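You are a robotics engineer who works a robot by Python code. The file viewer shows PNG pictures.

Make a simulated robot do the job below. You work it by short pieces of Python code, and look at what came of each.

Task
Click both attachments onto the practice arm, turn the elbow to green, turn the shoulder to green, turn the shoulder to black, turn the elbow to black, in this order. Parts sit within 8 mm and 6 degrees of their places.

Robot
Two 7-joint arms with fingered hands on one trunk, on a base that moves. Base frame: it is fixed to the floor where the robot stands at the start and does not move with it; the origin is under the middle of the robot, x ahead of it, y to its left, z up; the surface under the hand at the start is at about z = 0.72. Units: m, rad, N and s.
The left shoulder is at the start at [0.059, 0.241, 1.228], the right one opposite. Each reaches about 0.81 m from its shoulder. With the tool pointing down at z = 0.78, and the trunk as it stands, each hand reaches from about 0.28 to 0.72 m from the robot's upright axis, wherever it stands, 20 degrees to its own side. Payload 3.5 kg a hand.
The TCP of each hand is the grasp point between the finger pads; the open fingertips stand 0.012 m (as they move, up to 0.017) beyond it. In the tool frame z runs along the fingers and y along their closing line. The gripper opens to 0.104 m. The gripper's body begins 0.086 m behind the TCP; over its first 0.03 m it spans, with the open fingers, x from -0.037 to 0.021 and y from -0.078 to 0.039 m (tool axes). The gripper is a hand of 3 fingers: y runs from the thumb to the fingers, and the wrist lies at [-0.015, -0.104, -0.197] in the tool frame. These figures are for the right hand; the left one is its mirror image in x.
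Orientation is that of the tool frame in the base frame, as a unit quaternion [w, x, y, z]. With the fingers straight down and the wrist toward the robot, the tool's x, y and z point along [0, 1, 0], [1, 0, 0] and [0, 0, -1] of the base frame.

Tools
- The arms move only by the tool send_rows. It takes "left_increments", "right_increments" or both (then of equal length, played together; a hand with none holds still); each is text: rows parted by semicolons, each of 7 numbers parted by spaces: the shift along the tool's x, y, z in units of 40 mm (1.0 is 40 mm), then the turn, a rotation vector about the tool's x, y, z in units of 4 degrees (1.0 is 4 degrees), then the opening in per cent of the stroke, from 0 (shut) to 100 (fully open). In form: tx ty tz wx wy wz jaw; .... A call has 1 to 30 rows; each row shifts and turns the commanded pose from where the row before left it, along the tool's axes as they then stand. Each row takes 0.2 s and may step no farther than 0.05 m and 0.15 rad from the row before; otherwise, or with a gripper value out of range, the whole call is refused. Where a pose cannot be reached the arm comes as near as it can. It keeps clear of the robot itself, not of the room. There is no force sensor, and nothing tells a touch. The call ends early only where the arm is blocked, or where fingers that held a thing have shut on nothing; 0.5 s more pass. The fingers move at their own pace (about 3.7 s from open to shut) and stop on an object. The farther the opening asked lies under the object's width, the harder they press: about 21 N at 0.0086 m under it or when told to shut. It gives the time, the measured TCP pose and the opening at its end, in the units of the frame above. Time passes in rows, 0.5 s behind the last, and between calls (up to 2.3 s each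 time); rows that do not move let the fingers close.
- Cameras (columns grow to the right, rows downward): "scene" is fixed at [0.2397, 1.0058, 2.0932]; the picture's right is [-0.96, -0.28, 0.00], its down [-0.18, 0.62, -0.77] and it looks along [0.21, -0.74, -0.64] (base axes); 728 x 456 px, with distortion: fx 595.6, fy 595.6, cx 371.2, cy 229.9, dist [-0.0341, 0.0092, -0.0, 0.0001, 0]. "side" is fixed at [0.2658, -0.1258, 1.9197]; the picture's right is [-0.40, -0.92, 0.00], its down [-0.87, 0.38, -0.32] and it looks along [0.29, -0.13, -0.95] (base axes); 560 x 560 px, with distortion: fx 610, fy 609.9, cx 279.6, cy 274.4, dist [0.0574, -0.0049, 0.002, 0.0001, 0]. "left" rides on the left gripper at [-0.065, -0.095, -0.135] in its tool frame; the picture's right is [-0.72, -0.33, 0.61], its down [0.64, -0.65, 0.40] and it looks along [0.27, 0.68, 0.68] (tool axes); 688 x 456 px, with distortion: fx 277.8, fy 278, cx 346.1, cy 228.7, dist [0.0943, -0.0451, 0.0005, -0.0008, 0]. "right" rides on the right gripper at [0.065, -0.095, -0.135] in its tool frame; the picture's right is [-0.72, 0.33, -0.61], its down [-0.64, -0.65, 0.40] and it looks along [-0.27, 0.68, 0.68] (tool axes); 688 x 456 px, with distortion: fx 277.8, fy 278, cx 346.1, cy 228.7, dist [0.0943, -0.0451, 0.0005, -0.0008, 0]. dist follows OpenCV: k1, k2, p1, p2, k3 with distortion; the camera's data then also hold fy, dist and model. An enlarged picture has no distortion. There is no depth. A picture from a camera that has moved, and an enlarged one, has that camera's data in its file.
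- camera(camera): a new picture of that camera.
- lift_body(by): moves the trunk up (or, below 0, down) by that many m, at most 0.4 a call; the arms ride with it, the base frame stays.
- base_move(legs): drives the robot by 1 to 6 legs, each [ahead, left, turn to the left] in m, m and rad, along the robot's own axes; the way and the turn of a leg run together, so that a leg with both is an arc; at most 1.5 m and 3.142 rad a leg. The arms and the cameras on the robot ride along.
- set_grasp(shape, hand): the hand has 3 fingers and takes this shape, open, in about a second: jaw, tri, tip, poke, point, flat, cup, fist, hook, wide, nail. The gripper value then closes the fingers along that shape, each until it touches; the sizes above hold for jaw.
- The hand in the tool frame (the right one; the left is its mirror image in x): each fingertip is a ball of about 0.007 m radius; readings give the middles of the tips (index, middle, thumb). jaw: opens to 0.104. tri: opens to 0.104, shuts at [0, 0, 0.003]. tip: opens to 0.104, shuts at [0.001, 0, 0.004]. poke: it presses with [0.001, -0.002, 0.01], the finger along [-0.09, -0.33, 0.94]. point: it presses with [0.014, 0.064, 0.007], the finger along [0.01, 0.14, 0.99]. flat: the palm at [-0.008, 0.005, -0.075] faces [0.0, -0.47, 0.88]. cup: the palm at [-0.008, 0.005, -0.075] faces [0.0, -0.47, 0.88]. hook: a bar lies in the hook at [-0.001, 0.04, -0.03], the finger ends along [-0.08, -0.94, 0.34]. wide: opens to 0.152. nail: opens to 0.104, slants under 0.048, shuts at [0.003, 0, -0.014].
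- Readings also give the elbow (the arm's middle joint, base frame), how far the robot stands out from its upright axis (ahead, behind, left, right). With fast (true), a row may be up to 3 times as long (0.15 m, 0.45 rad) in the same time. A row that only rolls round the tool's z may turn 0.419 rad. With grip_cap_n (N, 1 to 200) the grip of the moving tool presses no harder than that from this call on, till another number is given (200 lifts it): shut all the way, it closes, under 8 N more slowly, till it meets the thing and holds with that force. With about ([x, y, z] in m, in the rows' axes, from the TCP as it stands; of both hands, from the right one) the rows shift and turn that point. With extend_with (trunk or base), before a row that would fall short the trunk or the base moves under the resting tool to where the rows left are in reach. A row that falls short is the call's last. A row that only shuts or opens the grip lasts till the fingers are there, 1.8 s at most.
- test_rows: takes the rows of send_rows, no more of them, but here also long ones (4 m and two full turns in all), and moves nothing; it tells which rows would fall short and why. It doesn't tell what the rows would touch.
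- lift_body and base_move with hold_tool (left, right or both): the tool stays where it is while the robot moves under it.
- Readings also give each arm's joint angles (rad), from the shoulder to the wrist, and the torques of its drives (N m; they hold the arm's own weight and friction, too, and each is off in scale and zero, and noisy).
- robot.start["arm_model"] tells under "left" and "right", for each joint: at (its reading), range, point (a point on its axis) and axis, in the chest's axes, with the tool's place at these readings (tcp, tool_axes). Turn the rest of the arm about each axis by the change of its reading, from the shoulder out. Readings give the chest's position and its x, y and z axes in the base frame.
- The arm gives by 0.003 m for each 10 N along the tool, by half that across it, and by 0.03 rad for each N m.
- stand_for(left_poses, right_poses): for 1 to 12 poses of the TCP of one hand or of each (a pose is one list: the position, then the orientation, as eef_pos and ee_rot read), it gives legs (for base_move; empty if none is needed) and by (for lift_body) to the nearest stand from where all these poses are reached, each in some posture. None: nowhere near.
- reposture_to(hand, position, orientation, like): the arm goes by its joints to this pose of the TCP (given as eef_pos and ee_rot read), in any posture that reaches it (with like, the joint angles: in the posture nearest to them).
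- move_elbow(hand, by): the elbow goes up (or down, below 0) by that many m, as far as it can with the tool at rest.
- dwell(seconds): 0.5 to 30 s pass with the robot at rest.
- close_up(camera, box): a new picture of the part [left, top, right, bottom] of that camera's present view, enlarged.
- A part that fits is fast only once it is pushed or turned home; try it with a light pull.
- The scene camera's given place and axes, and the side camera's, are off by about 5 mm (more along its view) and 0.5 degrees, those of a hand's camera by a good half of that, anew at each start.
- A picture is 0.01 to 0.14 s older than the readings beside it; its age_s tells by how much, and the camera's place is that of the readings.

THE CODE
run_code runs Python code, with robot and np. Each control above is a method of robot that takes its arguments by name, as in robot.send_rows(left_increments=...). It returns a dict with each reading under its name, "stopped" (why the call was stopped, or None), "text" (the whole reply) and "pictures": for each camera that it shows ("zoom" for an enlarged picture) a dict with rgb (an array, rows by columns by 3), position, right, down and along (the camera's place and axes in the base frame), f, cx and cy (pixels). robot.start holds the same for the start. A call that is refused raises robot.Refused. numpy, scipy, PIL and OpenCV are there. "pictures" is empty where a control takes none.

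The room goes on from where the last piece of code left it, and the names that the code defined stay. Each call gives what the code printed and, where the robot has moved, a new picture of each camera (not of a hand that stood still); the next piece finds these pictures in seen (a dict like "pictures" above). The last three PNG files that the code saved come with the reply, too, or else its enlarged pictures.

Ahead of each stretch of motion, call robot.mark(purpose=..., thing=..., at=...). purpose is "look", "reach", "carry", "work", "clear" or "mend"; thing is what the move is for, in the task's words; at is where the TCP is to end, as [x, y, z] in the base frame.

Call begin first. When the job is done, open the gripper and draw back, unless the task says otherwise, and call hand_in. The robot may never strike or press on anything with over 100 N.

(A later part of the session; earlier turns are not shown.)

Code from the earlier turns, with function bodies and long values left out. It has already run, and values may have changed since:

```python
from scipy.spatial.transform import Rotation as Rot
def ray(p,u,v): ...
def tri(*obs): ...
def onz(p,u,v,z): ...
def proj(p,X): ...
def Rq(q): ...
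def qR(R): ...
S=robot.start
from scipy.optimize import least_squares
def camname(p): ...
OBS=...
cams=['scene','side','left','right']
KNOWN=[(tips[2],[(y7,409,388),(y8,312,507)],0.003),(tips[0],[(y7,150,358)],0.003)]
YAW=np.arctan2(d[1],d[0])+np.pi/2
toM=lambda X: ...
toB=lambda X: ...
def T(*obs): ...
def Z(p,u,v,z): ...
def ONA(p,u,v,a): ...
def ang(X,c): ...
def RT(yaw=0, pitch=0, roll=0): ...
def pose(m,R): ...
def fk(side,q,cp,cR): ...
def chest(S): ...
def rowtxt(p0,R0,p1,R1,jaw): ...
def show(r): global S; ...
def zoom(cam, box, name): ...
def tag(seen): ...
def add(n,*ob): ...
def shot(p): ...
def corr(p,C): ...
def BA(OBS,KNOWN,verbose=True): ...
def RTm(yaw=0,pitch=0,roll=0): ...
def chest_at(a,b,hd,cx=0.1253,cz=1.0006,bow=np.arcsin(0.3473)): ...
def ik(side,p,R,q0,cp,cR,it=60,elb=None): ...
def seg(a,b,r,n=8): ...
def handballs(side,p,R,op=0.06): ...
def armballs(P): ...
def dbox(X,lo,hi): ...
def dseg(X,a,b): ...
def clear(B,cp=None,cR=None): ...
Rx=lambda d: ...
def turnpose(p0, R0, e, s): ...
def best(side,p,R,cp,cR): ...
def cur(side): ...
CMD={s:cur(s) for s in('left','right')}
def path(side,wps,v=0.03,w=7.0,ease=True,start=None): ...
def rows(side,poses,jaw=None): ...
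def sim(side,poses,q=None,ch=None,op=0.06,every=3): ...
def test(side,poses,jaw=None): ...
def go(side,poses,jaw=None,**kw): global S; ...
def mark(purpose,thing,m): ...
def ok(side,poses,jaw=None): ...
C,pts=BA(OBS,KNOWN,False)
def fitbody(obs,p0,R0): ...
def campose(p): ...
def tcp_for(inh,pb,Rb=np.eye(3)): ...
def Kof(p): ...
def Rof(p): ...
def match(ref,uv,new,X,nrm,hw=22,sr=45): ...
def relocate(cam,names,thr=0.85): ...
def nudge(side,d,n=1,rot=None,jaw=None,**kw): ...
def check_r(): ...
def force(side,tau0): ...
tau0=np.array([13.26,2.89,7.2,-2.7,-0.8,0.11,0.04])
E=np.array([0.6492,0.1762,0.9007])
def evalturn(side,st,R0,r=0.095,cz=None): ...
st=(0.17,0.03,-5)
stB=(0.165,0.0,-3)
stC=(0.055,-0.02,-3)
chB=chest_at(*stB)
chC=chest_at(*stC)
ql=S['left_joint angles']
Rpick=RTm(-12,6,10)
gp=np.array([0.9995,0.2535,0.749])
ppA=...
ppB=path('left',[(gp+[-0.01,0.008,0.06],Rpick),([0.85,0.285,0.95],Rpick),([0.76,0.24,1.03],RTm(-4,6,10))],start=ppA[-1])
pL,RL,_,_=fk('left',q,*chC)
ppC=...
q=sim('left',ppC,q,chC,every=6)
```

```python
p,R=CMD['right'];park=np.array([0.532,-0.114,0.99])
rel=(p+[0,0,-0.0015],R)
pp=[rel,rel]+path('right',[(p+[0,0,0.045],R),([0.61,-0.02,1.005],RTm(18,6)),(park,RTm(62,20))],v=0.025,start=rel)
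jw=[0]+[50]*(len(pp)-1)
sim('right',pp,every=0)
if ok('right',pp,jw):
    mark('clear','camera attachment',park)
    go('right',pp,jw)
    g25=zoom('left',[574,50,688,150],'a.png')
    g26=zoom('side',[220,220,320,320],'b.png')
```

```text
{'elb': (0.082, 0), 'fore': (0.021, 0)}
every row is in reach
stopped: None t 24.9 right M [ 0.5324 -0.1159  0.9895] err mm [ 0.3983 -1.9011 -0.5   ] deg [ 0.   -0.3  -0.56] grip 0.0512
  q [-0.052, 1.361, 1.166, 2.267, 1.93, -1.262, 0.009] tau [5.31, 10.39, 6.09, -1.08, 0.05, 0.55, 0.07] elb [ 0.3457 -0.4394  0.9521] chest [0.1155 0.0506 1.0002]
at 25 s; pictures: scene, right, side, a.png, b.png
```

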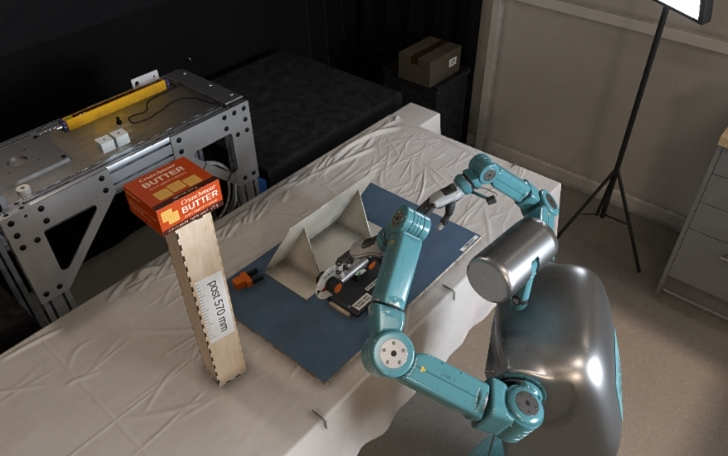

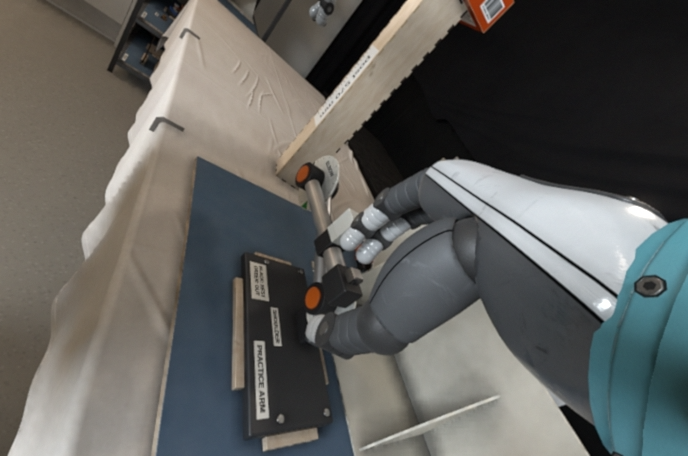

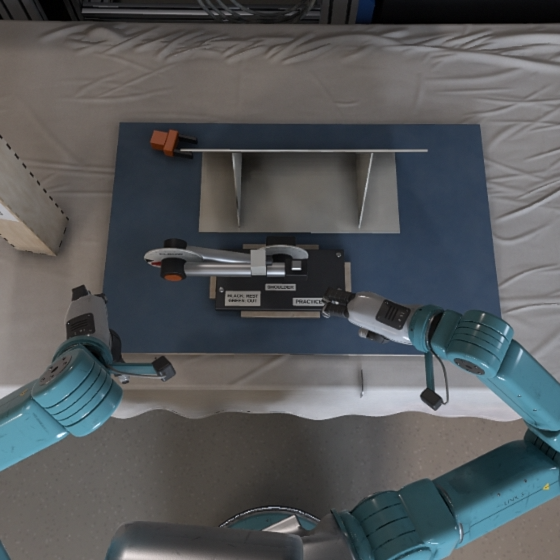

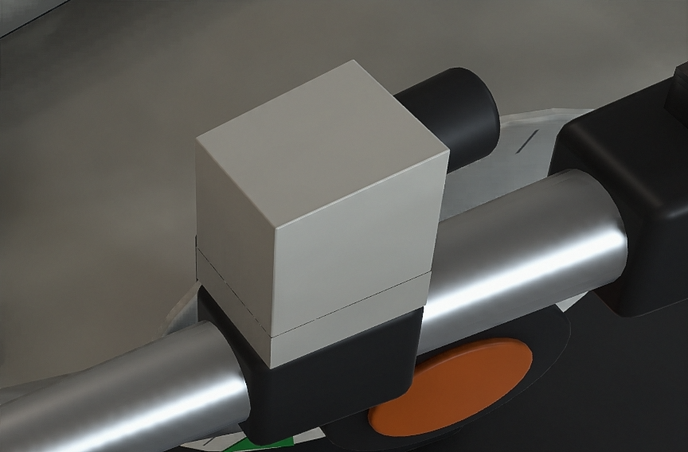

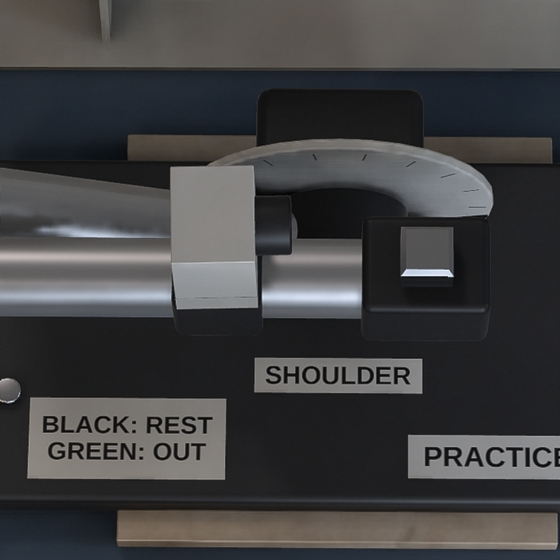

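```python
k1=zoom('right',[280,215,400,325],'a.png');k2=zoom('right',[262,140,376,216],'b.png')
for s in np.linspace(0,1,5):
    ch=chest_at(0.165*s,0,23.7-26.7*s)
    for side in('left','right'):
        p,R,P,_=fk(side,S[side+'_joint angles'],*ch);c=clear(handballs(side,p,R,0.1)+armballs(P));print(side,p.round(2),min(c.items(),key=lambda k:k[1]),end=' | ')
    print()
mark('reach','gripper attachment',gp)
show(robot.base_move(legs=[[0.164,-0.027,-0.466]]))
print(toM(S['robot x, y, heading'][:2]+[0]),np.degrees(S['robot x, y, heading'][2]-YAW))
```

```text
left [0.49 0.23 1.08] ('elb', 0.163) | right [ 0.53 -0.11  0.99] ('fore', 0.11) | 
left [0.55 0.17 1.08] ('elb', 0.123) | right [ 0.56 -0.18  0.99] ('fore', 0.125) | 
left [0.61 0.11 1.08] ('elb', 0.119) | right [ 0.57 -0.23  0.99] ('fore', 0.159) | 
left [0.66 0.05 1.08] ('wall', 0.132) | right [ 0.59 -0.29  0.99] ('wall', 0.187) | 
left [ 0.7  -0.02  1.08] ('wall', 0.1) | right [ 0.59 -0.34  0.99] ('wall', 0.188) | 
stopped: None t 26.9
left M [ 0.6965 -0.0183  1.0762] grip 0.1035 elbowM [0.5923 0.2387 1.1217] q [2.328, 0.157, -1.073, 1.552, 1.293, -2.012, 1.272] tau [12.37, 1.72, 3.97, -0.36, -0.61, 0.28, 0.06]
right M [ 0.5839 -0.3431  0.99  ] grip 0.0512 elbowM [ 0.2703 -0.5498  0.9554] q [-0.052, 1.363, 1.164, 2.26, 1.939, -1.262, -0.002] tau [4.78, 11.35, 5.9, -1.33, 0.06, 0.59, 0.04]
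chest [ 0.2871 -0.0067  0.9994] [0.8346, -0.4269, -0.3481] base [0.144, -0.0609, -0.47] [0.611, 0.24, 0.33, 0.607]
[0.1563 0.0021 0.    ] -3.2449431928660677
at 27 s; pictures: scene, right, left, side, a.png, b.png
```

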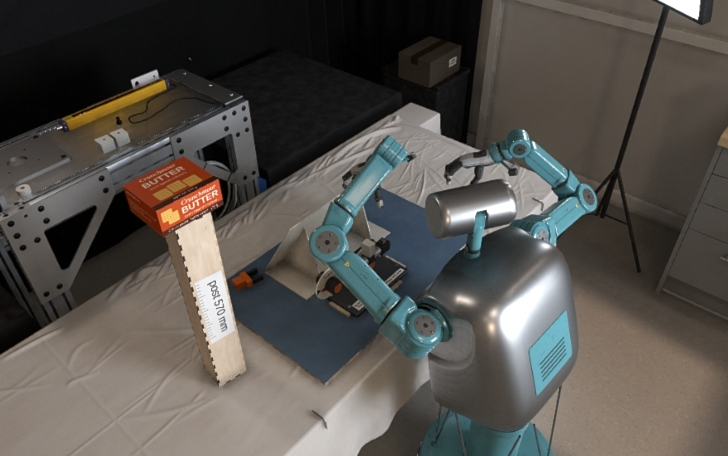

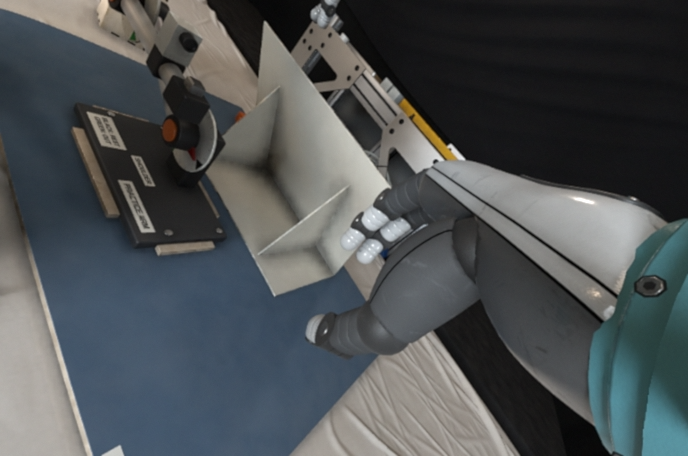

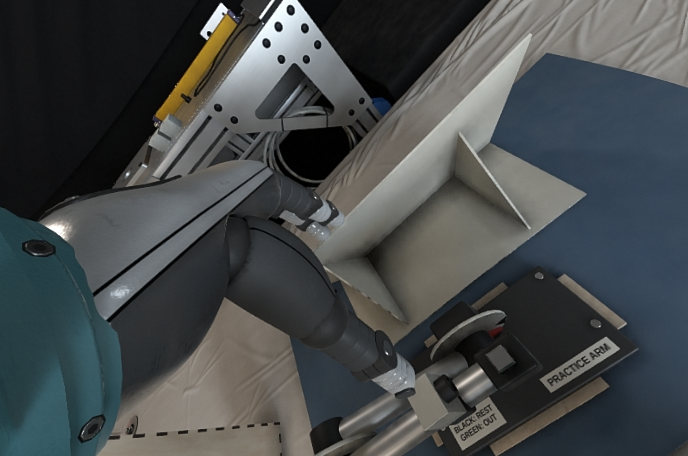

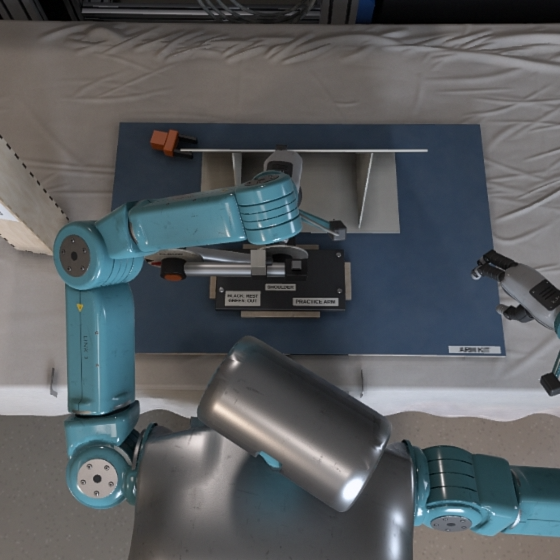

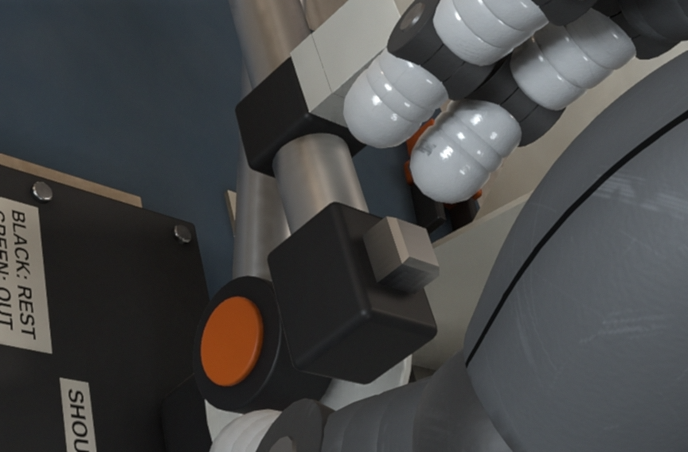

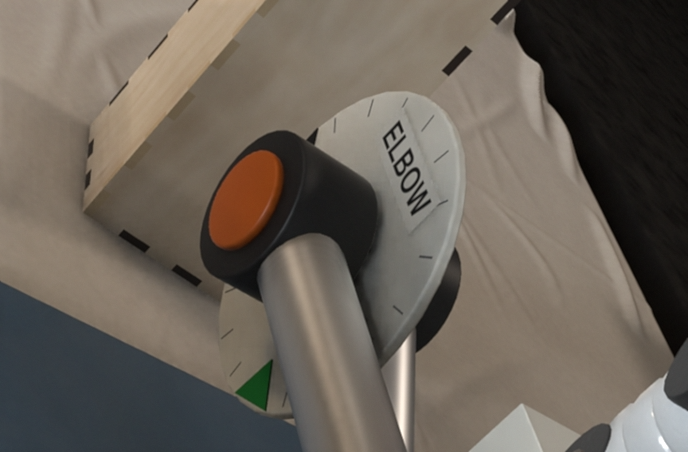

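```python
aE=toM(pts['ektip'][0])[0];Ek=ONA(k2,244,199,toM(pts['ecap'][0])[0]);print(Ek)
for uv in[(273,358),(234,392),(265,411)]: print(ang(ONA(k2,*uv,aE),Ek))
gotL=relocate('left',['boltNR','big','wNL','sh2'],0.7)
gotR=relocate('right',['boltNR','boltNL','big','sh1','sh2','wtop','scap'],0.7)
k3=zoom('left',[440,300,560,400],'a.png')
CMD={s:cur(s) for s in('left','right')}
G=[toM(pts[n][0]) for n in('g1','g2','g3','g4')];gcen=np.mean(G,0);dd=(G[0]-G[1])+(G[3]-G[2]);print(gcen,np.degrees(np.arctan2(dd[1],dd[0])))
Rpick=RTm(-12,6,-10);gp=np.array([0.9995,0.2535,0.749])
ppA=path('left',[([0.73,0.19,1.05],RTm(-8,6,-8)),([0.85,0.27,0.95],Rpick),(gp+[-0.008,0.006,0.055],Rpick)],v=0.035)
q=sim('left',ppA+[(gp,Rpick)]);ok('left',ppA+[(gp,Rpick)],55)
```

```text
[0.6336 0.1772 0.8995]
(-119.7, 0.0357)
(-107.7, 0.0513)
(-130.4, 0.0511)
left shot corr deg [-0.01  0.04 -0.01] mm(M) [-0.2 -0.2 -0. ] [('boltNR', 0.81, 0.0)]
right shot corr deg [ 0.01 -0.31  0.17] mm(M) [ 1.6  1.  -2.7] [('boltNR', 0.87, 0.9), ('boltNL', 0.74, 0.9), ('big', 0.72, 6.3), ('sh1', 0.97, 0.2), ('sh2', 0.97, 0.8), ('scap', 0.71, 0.8)]
[0.9995 0.2516 0.7579] -11.91522489296639
0 [ 0.697 -0.001  1.076] err 0.000 [ 2.32  0.22 -1.06  1.61  1.31 -2.01  1.27] elb [0.594 0.258 1.12 ]
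3 [0.707 0.106 1.068] err 0.000 [ 2.21  0.58 -0.94  1.86  1.36 -1.95  1.15] elb [0.579 0.362 1.082]
6 [0.73 0.19 1.05] err 0.000 [ 2.05  0.87 -0.84  1.93  1.38 -1.79  0.93] elb [0.54  0.436 1.038]
9 [0.793 0.251 0.999] err 0.000 [ 1.87  0.99 -0.83  1.76  1.34 -1.56  0.62] elb [0.518 0.461 1.001]
12 [0.871 0.27  0.93 ] err 0.000 [ 1.75  0.9  -0.88  1.48  1.28 -1.34  0.39] elb [0.537 0.443 0.974]
15 [0.943 0.267 0.857] err 0.000 [ 1.7   0.72 -0.93  1.1   1.23 -1.15  0.18] elb [0.571 0.398 0.954]
18 [0.992 0.26  0.804] err 0.000 [ 1.72  0.49 -0.93  0.65  1.26 -1.   -0.08] elb [0.601 0.338 0.953]
19 [1.    0.254 0.749] err 0.000 [ 1.68  0.39 -0.91  0.44  1.29 -0.88 -0.23] elb [0.608 0.309 0.94 ]
{'wall': (0.057, 19), 'post': (0.05, 12), 'table': (0.001, 19), 'elb': (0.079, 7), 'head': (0.087, 1), 'arm_post': (0.027, 13), 'arm_elb': (0.04, 19), 'arm_fore': (0.07, 19)}
every row is in reach
at 27 s; pictures: scene, side, a.png
```

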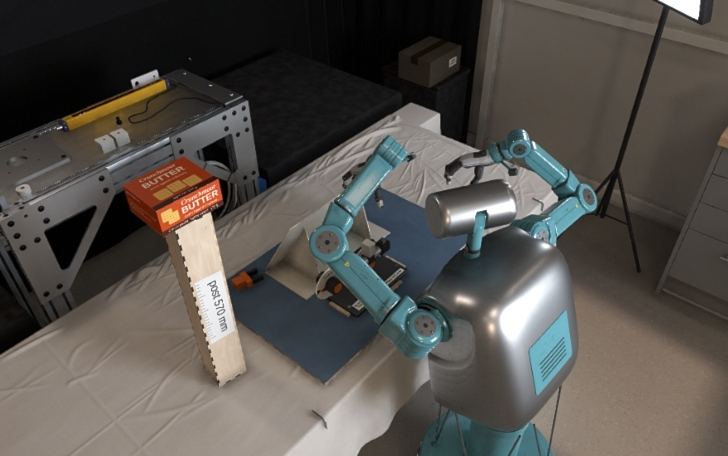

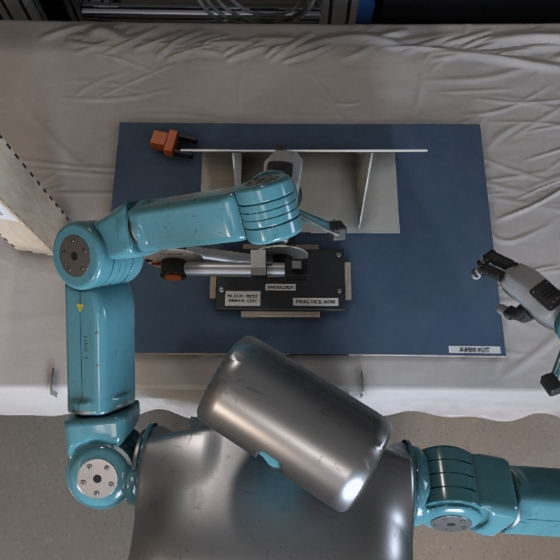

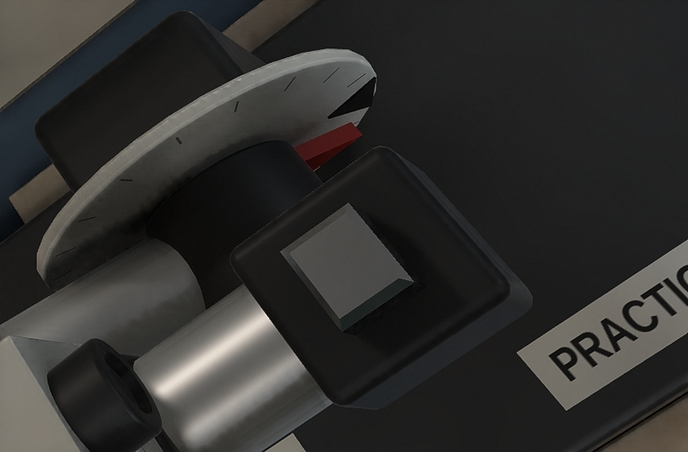

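```python
print(proj(corr(k3,C),pts['big'][0]),Z(k3,347,265,0.9285))
Rpick=RTm(-12,7,-8)
ppA=path('left',[([0.745,0.17,1.055],RTm(-3,5,-3)),([0.86,0.248,0.945],RTm(-5,7,-5))],v=0.035)
ppB=path('left',[(gp+[-0.006,0.005,0.05],Rpick)],v=0.028,start=ppA[-1])
q=sim('left',ppA+ppB+[(gp,Rpick)],every=0,op=0.08)
if ok('left',ppA+ppB+[(gp,Rpick)],55):
    mark('reach','gripper attachment',gp)
    go('left',ppA,55)
    sim('left',ppB+[(gp,Rpick)])
```

```text
[[348.3288 270.3919]] [ 0.6496 -0.0391  0.9285]
{'wall': (0.039, 8), 'post': (0.072, 21), 'table': (-0.001, 23), 'elb': (0.074, 8), 'head': (0.089, 1), 'arm_post': (0.043, 18), 'arm_elb': (0.047, 23), 'arm_fore': (0.08, 23)}
every row is in reach
stopped: None t 29.9 left M [0.8593 0.2492 0.9478] err mm [-0.7101  1.1563  2.8   ] deg [-0.09  0.02  0.14] grip 0.0573
  q [2.091, 0.955, -1.356, 1.63, 1.272, -1.262, 0.712] tau [12.63, 0.05, 5.02, 0.92, -0.56, 0.71, 0.08] elb [0.5264 0.4504 1.0313] chest [ 0.2874 -0.0066  0.9993]
0 [0.867 0.249 0.938] err 0.000 [ 2.07  0.95 -1.36  1.61  1.27 -1.23  0.69] elb [0.53  0.449 1.027]
3 [0.912 0.252 0.889] err 0.000 [ 1.97  0.87 -1.38  1.4   1.29 -1.07  0.54] elb [0.549 0.431 1.007]
6 [0.961 0.256 0.835] err 0.000 [ 1.87  0.72 -1.37  1.07  1.38 -0.92  0.29] elb [0.575 0.396 0.984]
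9 [0.994 0.258 0.799] err 0.000 [ 1.82  0.55 -1.32  0.7   1.51 -0.86 -0.01] elb [0.598 0.351 0.97 ]
10 [1.    0.254 0.749] err 0.000 [ 1.74  0.48 -1.3   0.57  1.55 -0.77 -0.11] elb [0.604 0.329 0.947]
{'wall': (0.046, 5), 'post': (0.072, 8), 'table': (0.0, 10), 'arm_post': (0.04, 5), 'arm_elb': (0.054, 10), 'arm_fore': (0.088, 10)}
at 30 s; pictures: scene, left, side
```

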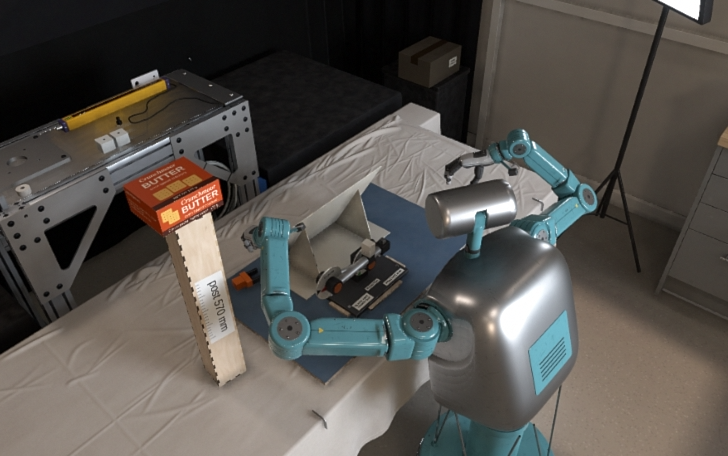

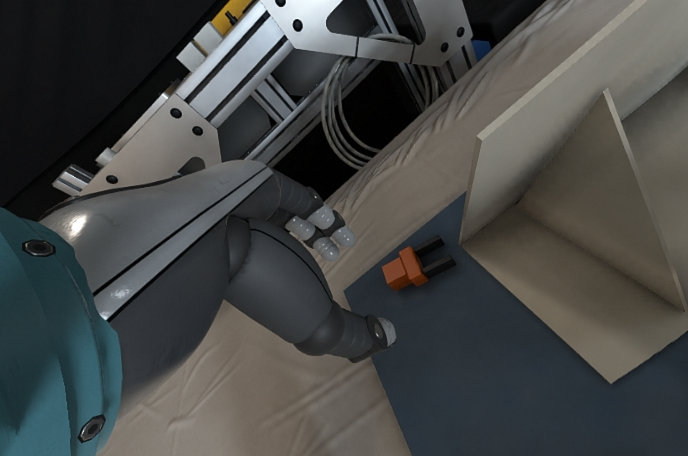

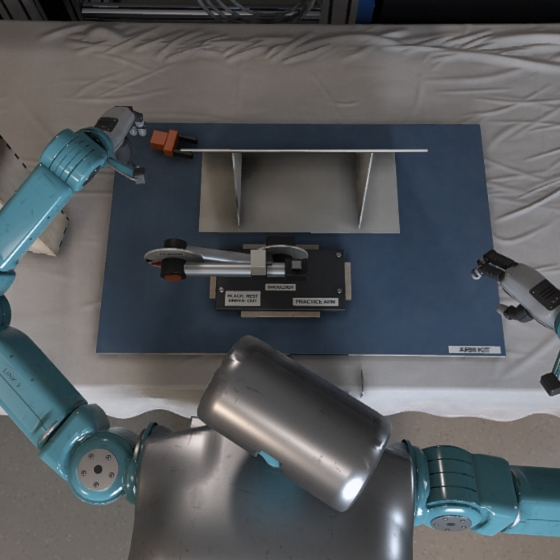

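```python
k4=zoom('left',[335,215,485,315],'a.png')
mark('reach','gripper attachment',gp)
go('left',ppB,55)
print(S['left_fingertips'])
k5=zoom('left',[325,215,505,345],'b.png')
k6=zoom('scene',[210,240,290,300],'c.png')
for n in('g1','g2','g3','g4','g2b','mFL'): print(n,proj(corr(k4,C),pts[n][0]),proj(corr(k5,C),pts[n][0]))
```

```text
stopped: None t 32.9 left M [0.9913 0.2585 0.7986] err mm [-2.2293 -0.0447 -0.4   ] deg [0.14 0.18 0.22] grip 0.0573
  q [1.817, 0.56, -1.323, 0.726, 1.492, -0.86, 0.014] tau [17.58, 1.13, 3.58, 2.58, 0.06, 0.69, 0.12] elb [0.5966 0.3531 0.9678] chest [ 0.2875 -0.0066  0.999 ]
[[-0.0063, 0.0345, 0.0046], [0.0112, 0.0363, 0.0036], [0.0008, -0.0379, 0.0035]]
g1 [[225.6878 236.6525]] [[172.0858 261.6978]]
g2 [[249.8831 311.2472]] [[217.1424 375.6265]]
g3 [[335.8866 267.7161]] [[345.6946 300.6271]]
g4 [[305.7716 191.8604]] [[284.4944 189.042 ]]
g2b [[288.3377 345.5276]] [[271.9886 418.4009]]
mFL [[ 49.5015 345.8052]] [[-61.5927 425.2484]]
at 33 s; pictures: scene, left, side, a.png, b.png, c.png
```

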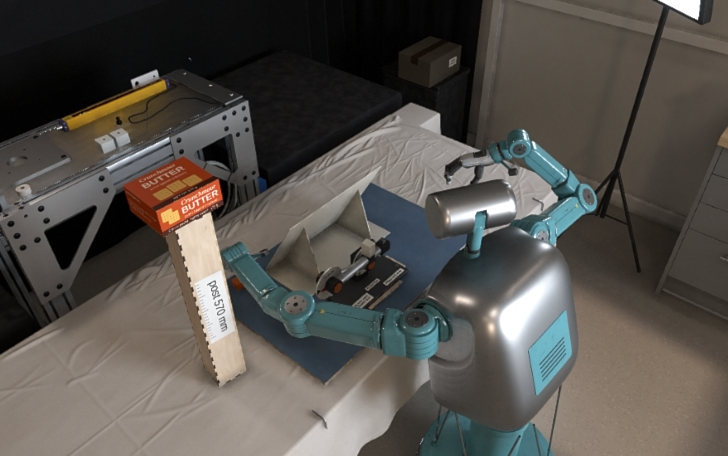

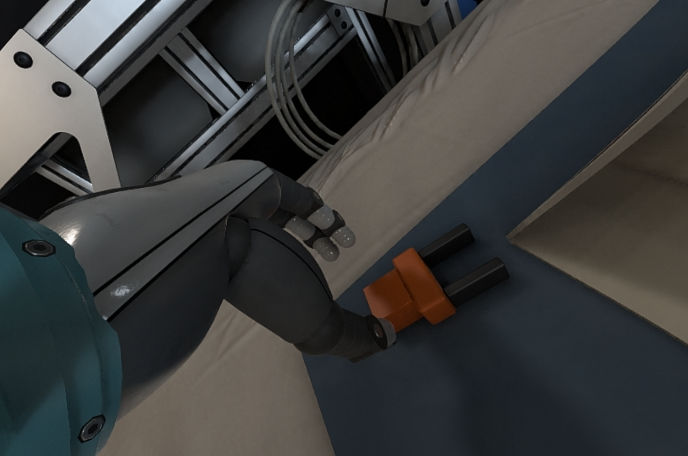

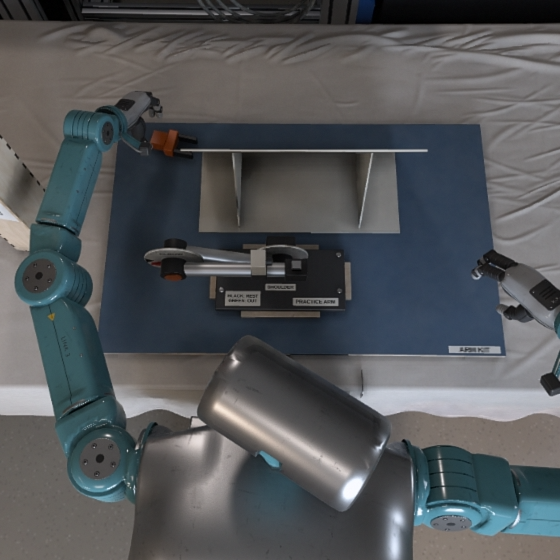

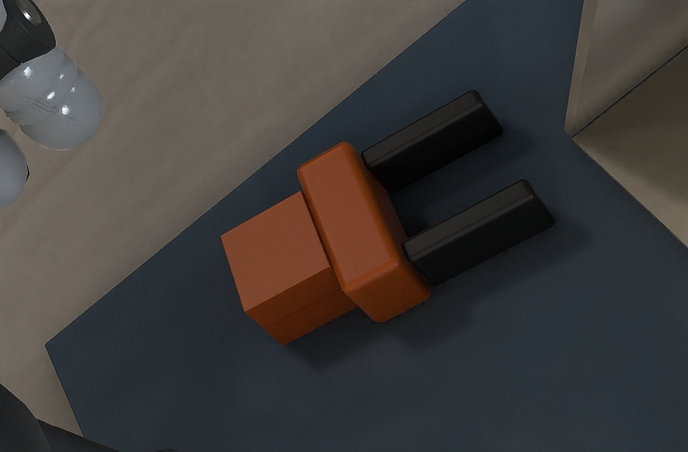

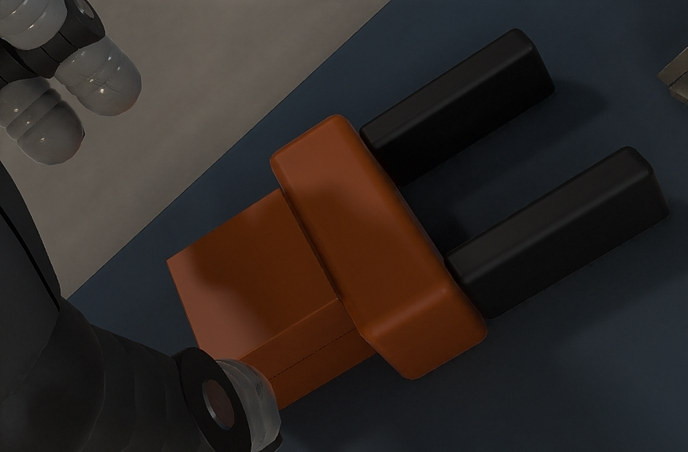

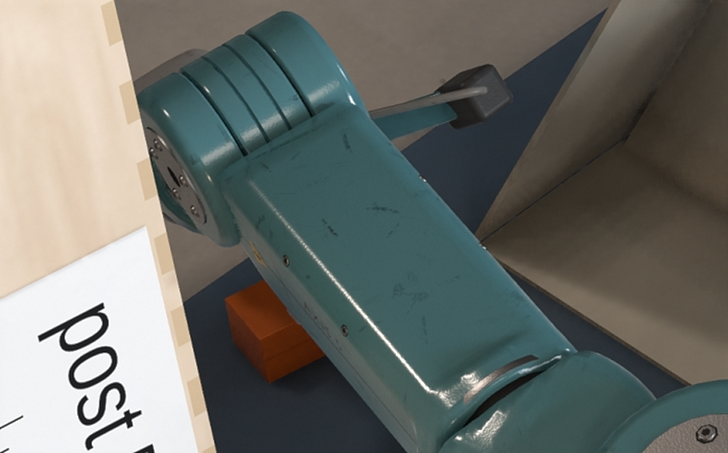

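```python
add('g1',(k4,220,236),(k5,167,261));add('g2',(k4,245,312));add('g3',(k4,330,265),(k5,338,298));add('g4',(k4,301,191),(k5,280,188));add('g2b',(k4,285,344));add('mFL',(k4,45,345))
add('big',(k3,347,265));add('sktip',(k3,327,117))
Cold=dict(C);C,pts=BA(OBS,KNOWN,False)
for c in cams: print(c,np.degrees(C[c][:3]),C[c][3:]*1000)
for n in ['small','big','ecap','scap','g1','g2','g3','g4','g2b']: print(n,toM(pts[n][0]),pts[n][1])
G=[toM(pts[n][0]) for n in('g1','g2','g3','g4')];gcen=np.mean(G,0);print(gcen,toM(Rof(k5)@C[shot(k5)][3:]))
# where the hand camera says that the TCP is now
ol,Rl5=campose(k5);p,R=cur('left');print('cam by TCP reading',p+R@[-.065,-.095,-.135],'cam reading',toM(k5['position']),'cmd',CMD['left'][0]+CMD['left'][1]@[-.065,-.095,-.135])
gp=gcen+0.001*RTm(-12)[:,0];gp[2]=0.7512
CMD['left']=((p+CMD['left'][0])/2,CMD['left'][1])
pp=path('left',[(gp+[-0.001,0.002,0.022],Rpick),(gp,Rpick)],v=0.014)
mark('reach','gripper attachment',gp)
go('left',pp,list(np.linspace(55,45,len(pp))))
k7=zoom('left',[300,200,480,340],'a.png');k8=zoom('side',[110,95,203,188],'b.png')
p,R=cur('left');print((p+np.array(S['left_fingertips'])@R.T-gcen)@Rot.from_euler('z',-12,degrees=True).as_matrix())
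```

```text
scene [ 0.0254 -0.1226  0.2452] [6.5039 0.7641 4.4762]
side [ 0.1695  0.0749 -0.0605] [ 1.7444 -0.7676  4.0363]
left [0.1065 0.1341 0.1461] [-0.9829  0.8058 -4.1513]
right [-0.2243 -0.0449  0.2843] [-2.3325  0.1541 -4.1792]
small [0.6496 0.0261 0.9248] [0.2, 0.3, 0.3, 0.8, 0.4, 0.2, 0.4]
big [ 0.649  -0.0387  0.9285] [0.5, 0.3, 0.2, 0.3, 0.2, 0.5, 0.3]
ecap [0.6337 0.1764 0.9007] [0.4, 0.5, 0.2, 0.4, 0.6, 0.2]
scap [ 0.667  -0.0115  0.8324] [0.4, 0.5, 0.3, 0.4]
g1 [1.0179 0.2637 0.7582] [0.4, 0.3, 0.1, 0.3, 0.8, 0.4, 0.3, 0.1]
g2 [0.9881 0.2699 0.7584] [0.4, 0.6, 0.1, 0.1, 0.9, 0.5, 0.5]
g3 [0.9817 0.2404 0.7576] [0.5, 0.2, 0.1, 0.2, 1.0, 0.4, 0.2]
g4 [1.0118 0.2339 0.7576] [0.3, 0.5, 0.2, 0.2, 0.6, 0.0, 0.1]
g2b [0.9885 0.2703 0.7319] [0.3, 0.6, 0.6, 0.1, 0.4, 0.3, 0.4]
[0.9999 0.252  0.7579] [-0.0002 -0.0001 -0.0001]
cam by TCP reading [0.8736 0.2344 0.9292] cam reading [0.8756 0.2341 0.929 ] cmd [0.8753 0.2352 0.9293]
stopped: None t 34.5 left M [1.0017 0.2535 0.7511] err mm [ 1.6471  0.5794 -0.1   ] deg [0.23 0.26 0.06] grip 0.0462
  q [1.742, 0.459, -1.274, 0.543, 1.522, -0.789, -0.122] tau [17.48, 1.78, 2.3, 2.61, 0.11, 0.72, 0.13] elb [0.6088 0.3266 0.9474] chest [ 0.2876 -0.0066  0.999 ]
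[[ 0.0324 -0.0049 -0.0063]
 [ 0.0331  0.0127 -0.0085]
 [-0.0293  0.0004 -0.0126]]
at 35 s; pictures: scene, left, side, a.png, b.png
```

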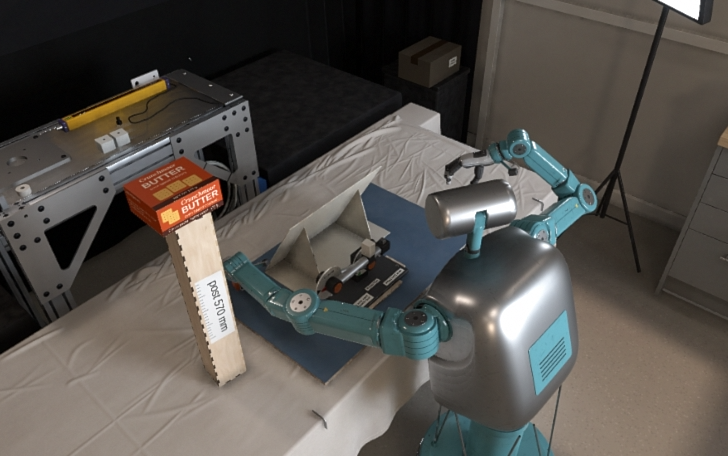

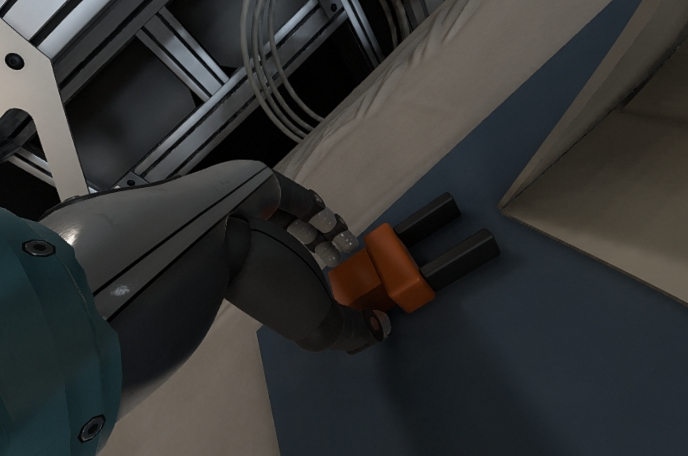

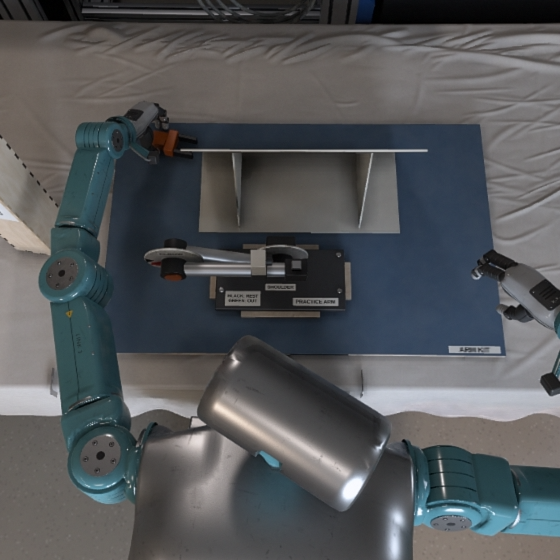

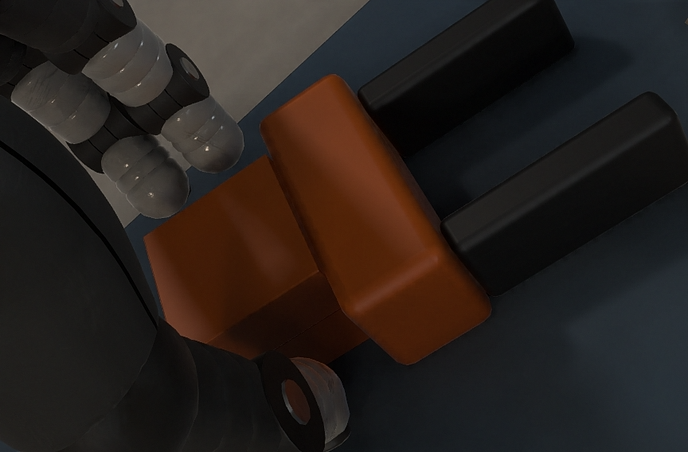

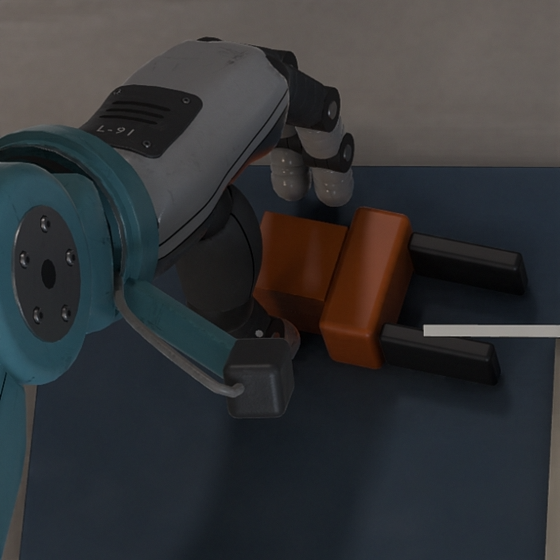

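```python
p,R=CMD['left'];t=(p+[-0.0015,-0.0003,-0.0012],R)
mark('reach','gripper attachment',t[0])
go('left',[t,t],[40,0])
k9=zoom('left',[300,180,510,340],'a.png');k10=zoom('side',[110,95,203,188],'b.png')
p,R=cur('left');print((p+np.array(S['left_fingertips'])@R.T-gcen)@Rot.from_euler('z',-12,degrees=True).as_matrix())
```

```text
stopped: None t 36.4 left M [0.998  0.253  0.7501] err mm [-0.5513  0.349   0.1   ] deg [0.31 0.19 0.07] grip 0.0249
  q [1.735, 0.478, -1.281, 0.585, 1.51, -0.785, -0.093] tau [17.83, 1.21, 2.91, 2.84, 0.12, 0.69, 0.18] elb [0.6056 0.3312 0.9447] chest [ 0.2876 -0.0066  0.999 ]
[[ 0.0173 -0.0058 -0.0095]
 [ 0.0185  0.0116 -0.0107]
 [-0.0228  0.     -0.0128]]
at 36 s; pictures: scene, left, side, a.png, b.png
```

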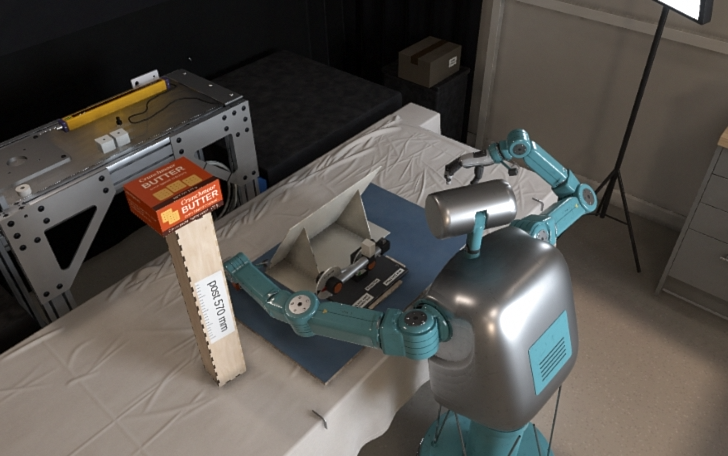

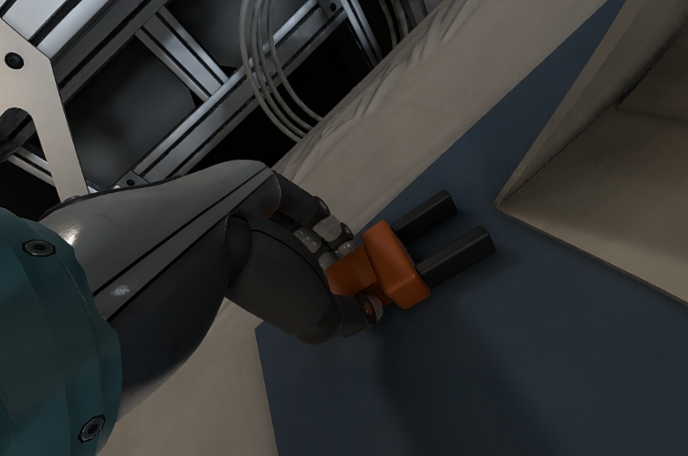

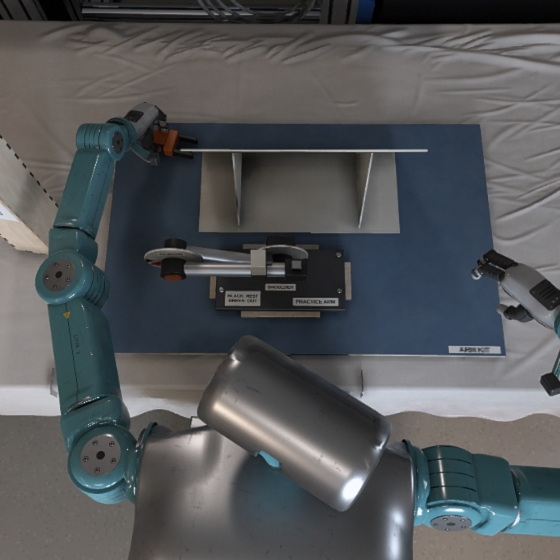

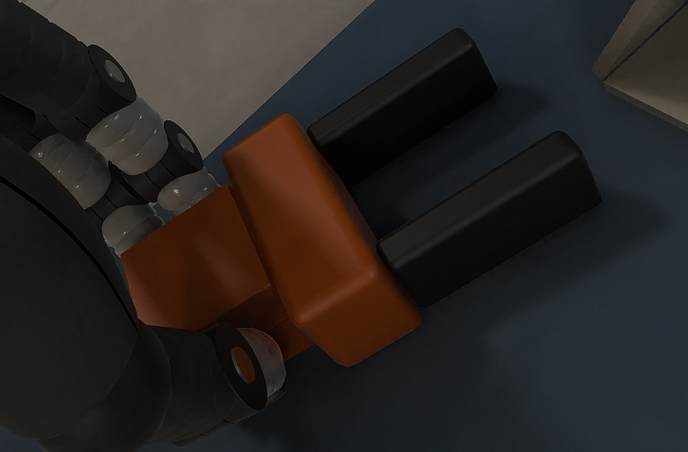

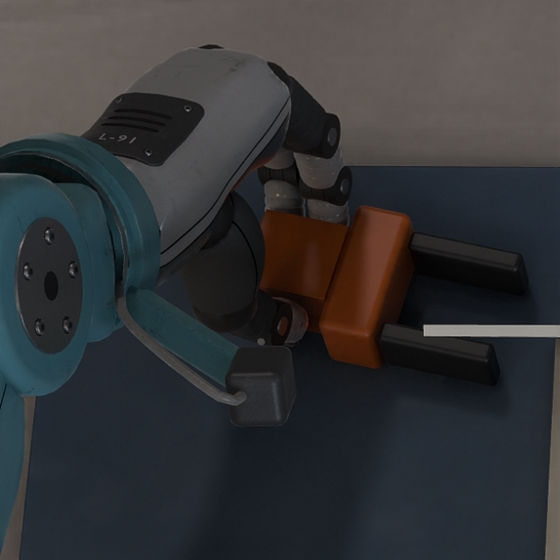

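```python
hg,Hg=0.0153,0.026
Rg0=Rot.from_euler('z',-11.9,degrees=True).as_matrix();pg0=np.array([gcen[0],gcen[1],0.7319])
key=shot(k9)
def res(x):
    C[key]=x;r=[]
    for n,uv in(('g1',(120,254)),('g4',(229,184)),('g3',(272,285))):
        o,d=ray(corr(k9,C),*uv);Y=pts[n][0]+toB([0.0002,-0.0002,0.0003])-o;r+=list((Y-d*(d@Y))/0.0003)
    return np.r_[r,x[:3]/np.radians(0.1),x[3:]/0.001]
s=least_squares(res,np.zeros(6),x_scale=0.002);C[key]=s.x;print(s.x[3:]*1000,s.fun[:9]*0.3)
o9,R9=campose(k9);inC=(R9.T@(pg0+[0.0002,-0.0002,0.0003]-o9),R9.T@Rg0)
p,R=cur('left');inh=(R.T@(pg0-p),R.T@Rg0);print(inh[0])
def toyballs(p,R):
    return [(p+R@(inh[0]+inh[1]@np.array(c)),0.012) for c in([.022,-.07,.012],[-.022,-.07,.012],[.02,-.025,.012],[-.02,-.025,.012],[0,0,.01])]
pp=path('left',[(gp+[-0.004,0.006,0.03],Rpick),([0.96,0.272,0.84],RTm(-2,7,-3)),([0.86,0.272,0.96],RTm(2,7,-2)),([0.785,0.235,1.035],RTm(0,7,-5)),([0.755,0.13,1.045],RTm(0,7,-8))],v=0.03)
sim('left',pp,every=5,op=0.03);print([clear(toyballs(*k))['wall'] for k in pp])
if ok('left',pp):
    mark('carry','gripper attachment',[0.649,-0.038,0.937])
    go('left',pp)
    k11=zoom('left',[300,180,510,340],'a.png')
```

```text
[-0.3586 -0.5905  0.3917] [-0.2255  0.1615 -0.288   0.3142  0.1231  0.2579 -0.033  -0.3216  0.0553]
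[ 0.0018 -0.0001  0.0182]
0 [0.998 0.255 0.761] err 0.000 [ 1.75  0.5  -1.28  0.61  1.51 -0.8  -0.08] elb [0.602 0.336 0.951]
5 [0.935 0.272 0.874] err 0.000 [ 1.98  0.81 -1.44  1.31  1.18 -1.07  0.63] elb [0.559 0.418 1.008]
10 [0.842 0.269 0.98 ] err 0.000 [ 2.19  0.98 -1.37  1.67  1.25 -1.4   0.79] elb [0.518 0.455 1.049]
15 [0.766 0.194 1.042] err 0.000 [ 2.34  0.91 -1.29  1.86  1.38 -1.59  1.04] elb [0.52  0.442 1.082]
18 [0.755 0.13  1.045] err 0.000 [ 2.36  0.76 -1.3   1.88  1.37 -1.62  1.22] elb [0.545 0.406 1.098]
{'wall': (0.035, 4), 'post': (0.072, 1), 'table': (0.015, 0), 'arm_post': (0.046, 3), 'arm_elb': (0.061, 0)}
[0.017, 0.021, 0.026, 0.03, 0.03, 0.03, 0.029, 0.029, 0.03, 0.031, 0.029, 0.019, 0.016, 0.028, 0.038, 0.047, 0.055, 0.058, 0.059]
every row is in reach
stopped: None t 40.8 left M [0.7572 0.1282 1.0481] err mm [ 2.1564 -1.7538  3.1   ] deg [0.27 0.25 0.25] grip 0.0248
  q [2.356, 0.742, -1.299, 1.855, 1.367, -1.627, 1.211] tau [11.52, -1.4, 4.75, -0.39, -0.76, 0.56, 0.1] elb [0.5455 0.4008 1.1   ] chest [ 0.2871 -0.0066  0.9999]
at 41 s; pictures: scene, left, side, a.png
```

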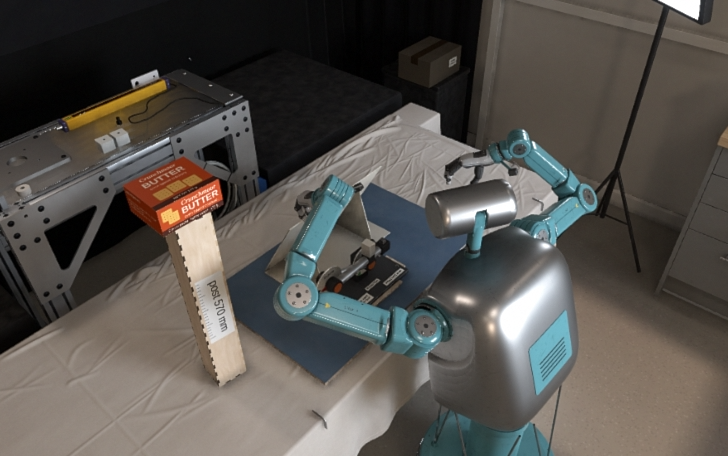

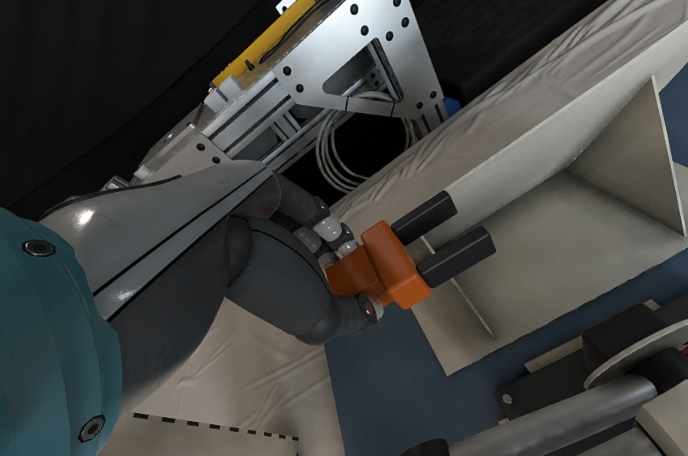

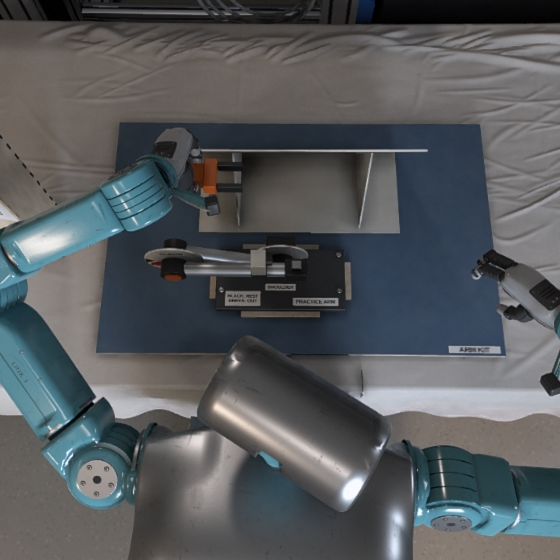

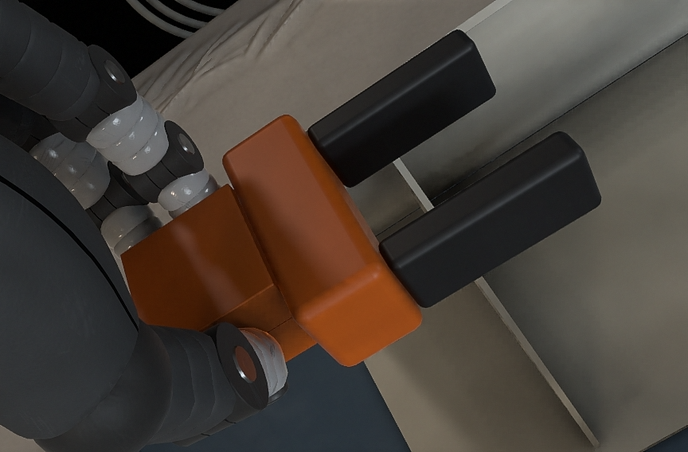

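```python
k12=zoom('side',[165,130,258,223],'a.png')
for st in[(0.05,-0.025,-3.2),(0.06,-0.035,-3.2)]:
    print(st,[evalturn('left',st,RTm(0,pt,ro)) for pt,ro in((0,0),(0,10),(7,10),(7,15))])
mark('carry','gripper attachment',[0.649,-0.038,0.937])
show(robot.base_move(legs=[[-0.10,-0.037,0]]))
print(toM(S['robot x, y, heading'][:2]+[0]),np.degrees(S['robot x, y, heading'][2]-YAW))
CMD={s:cur(s) for s in('left','right')}
st2=toM(pts['big'][0])
k13=zoom('right',[150,20,330,170],'b.png')
tg=tcp_for(inh,st2+[0,0,0.012])
pp=path('left',[([0.65,-0.01,1.02],tg[1]),(tg[0]+[0,-0.002,0.03],tg[1]),tg],v=0.022)
sim('left',pp,op=0.03);ok('left',pp);print([k[0].round(3)[1:] for k in pp])
```

```text
(0.05, -0.025, -3.2) [(np.float64(0.358), np.float64(0.52), 0.145, 0.192), (np.float64(0.363), np.float64(0.546), 0.148, 0.193), (np.float64(0.337), np.float64(0.528), 0.124, 0.167), (np.float64(0.338), np.float64(0.54), 0.126, 0.167)]
(0.06, -0.035, -3.2) [(np.float64(0.349), np.float64(0.508), 0.136, 0.183), (np.float64(0.355), np.float64(0.533), 0.138, 0.183), (np.float64(0.329), np.float64(0.515), 0.114, 0.157), (np.float64(0.331), np.float64(0.527), 0.115, 0.157)]
stopped: None t 42.2
left M [0.6557 0.0978 1.0471] grip 0.0248 elbowM [0.4446 0.3718 1.1026] q [2.356, 0.742, -1.299, 1.855, 1.367, -1.627, 1.21] tau [11.48, -1.34, 4.12, -0.76, -0.72, 0.51, 0.12]
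right M [ 0.4832 -0.3731  0.99  ] grip 0.0512 elbowM [ 0.1683 -0.5789  0.9551] q [-0.052, 1.363, 1.162, 2.262, 1.939, -1.26, -0.002] tau [4.87, 10.8, 5.59, -1.32, -0.04, 0.63, 0.02]
chest [ 0.1849 -0.0364  1.0005] [0.8347, -0.4275, -0.3471] base [0.0456, -0.0493, -0.474] [0.64, 0.24, 0.493, 0.607]
[ 0.0616 -0.0268  0.    ] -3.4741263109183973
0 [0.655 0.089 1.047] err 0.000 [ 2.36  0.72 -1.3   1.85  1.36 -1.63  1.23] elb [0.448 0.366 1.103]
3 [0.653 0.031 1.037] err 0.000 [ 2.35  0.56 -1.33  1.82  1.32 -1.63  1.35] elb [0.469 0.324 1.112]
6 [ 0.649 -0.021  1.013] err 0.000 [ 2.33  0.42 -1.38  1.79  1.27 -1.62  1.46] elb [0.485 0.284 1.112]
9 [ 0.647 -0.039  0.965] err 0.000 [ 2.26  0.39 -1.44  1.86  1.18 -1.59  1.56] elb [0.495 0.274 1.092]
10 [ 0.647 -0.038  0.959] err 0.000 [ 2.25  0.4  -1.45  1.87  1.17 -1.58  1.57] elb [0.496 0.276 1.089]
{'fore': (0.029, 10)}
every row is in reach
[array([0.089, 1.047]), array([0.072, 1.046]), array([0.051, 1.042]), array([0.031, 1.037]), array([0.013, 1.03 ]), array([-0.004,  1.023]), array([-0.021,  1.013]), array([-0.037,  0.997]), array([-0.04,  0.98]), array([-0.039,  0.965]), array([-0.038,  0.959])]
at 42 s; pictures: scene, right, left, side, a.png, b.png
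```

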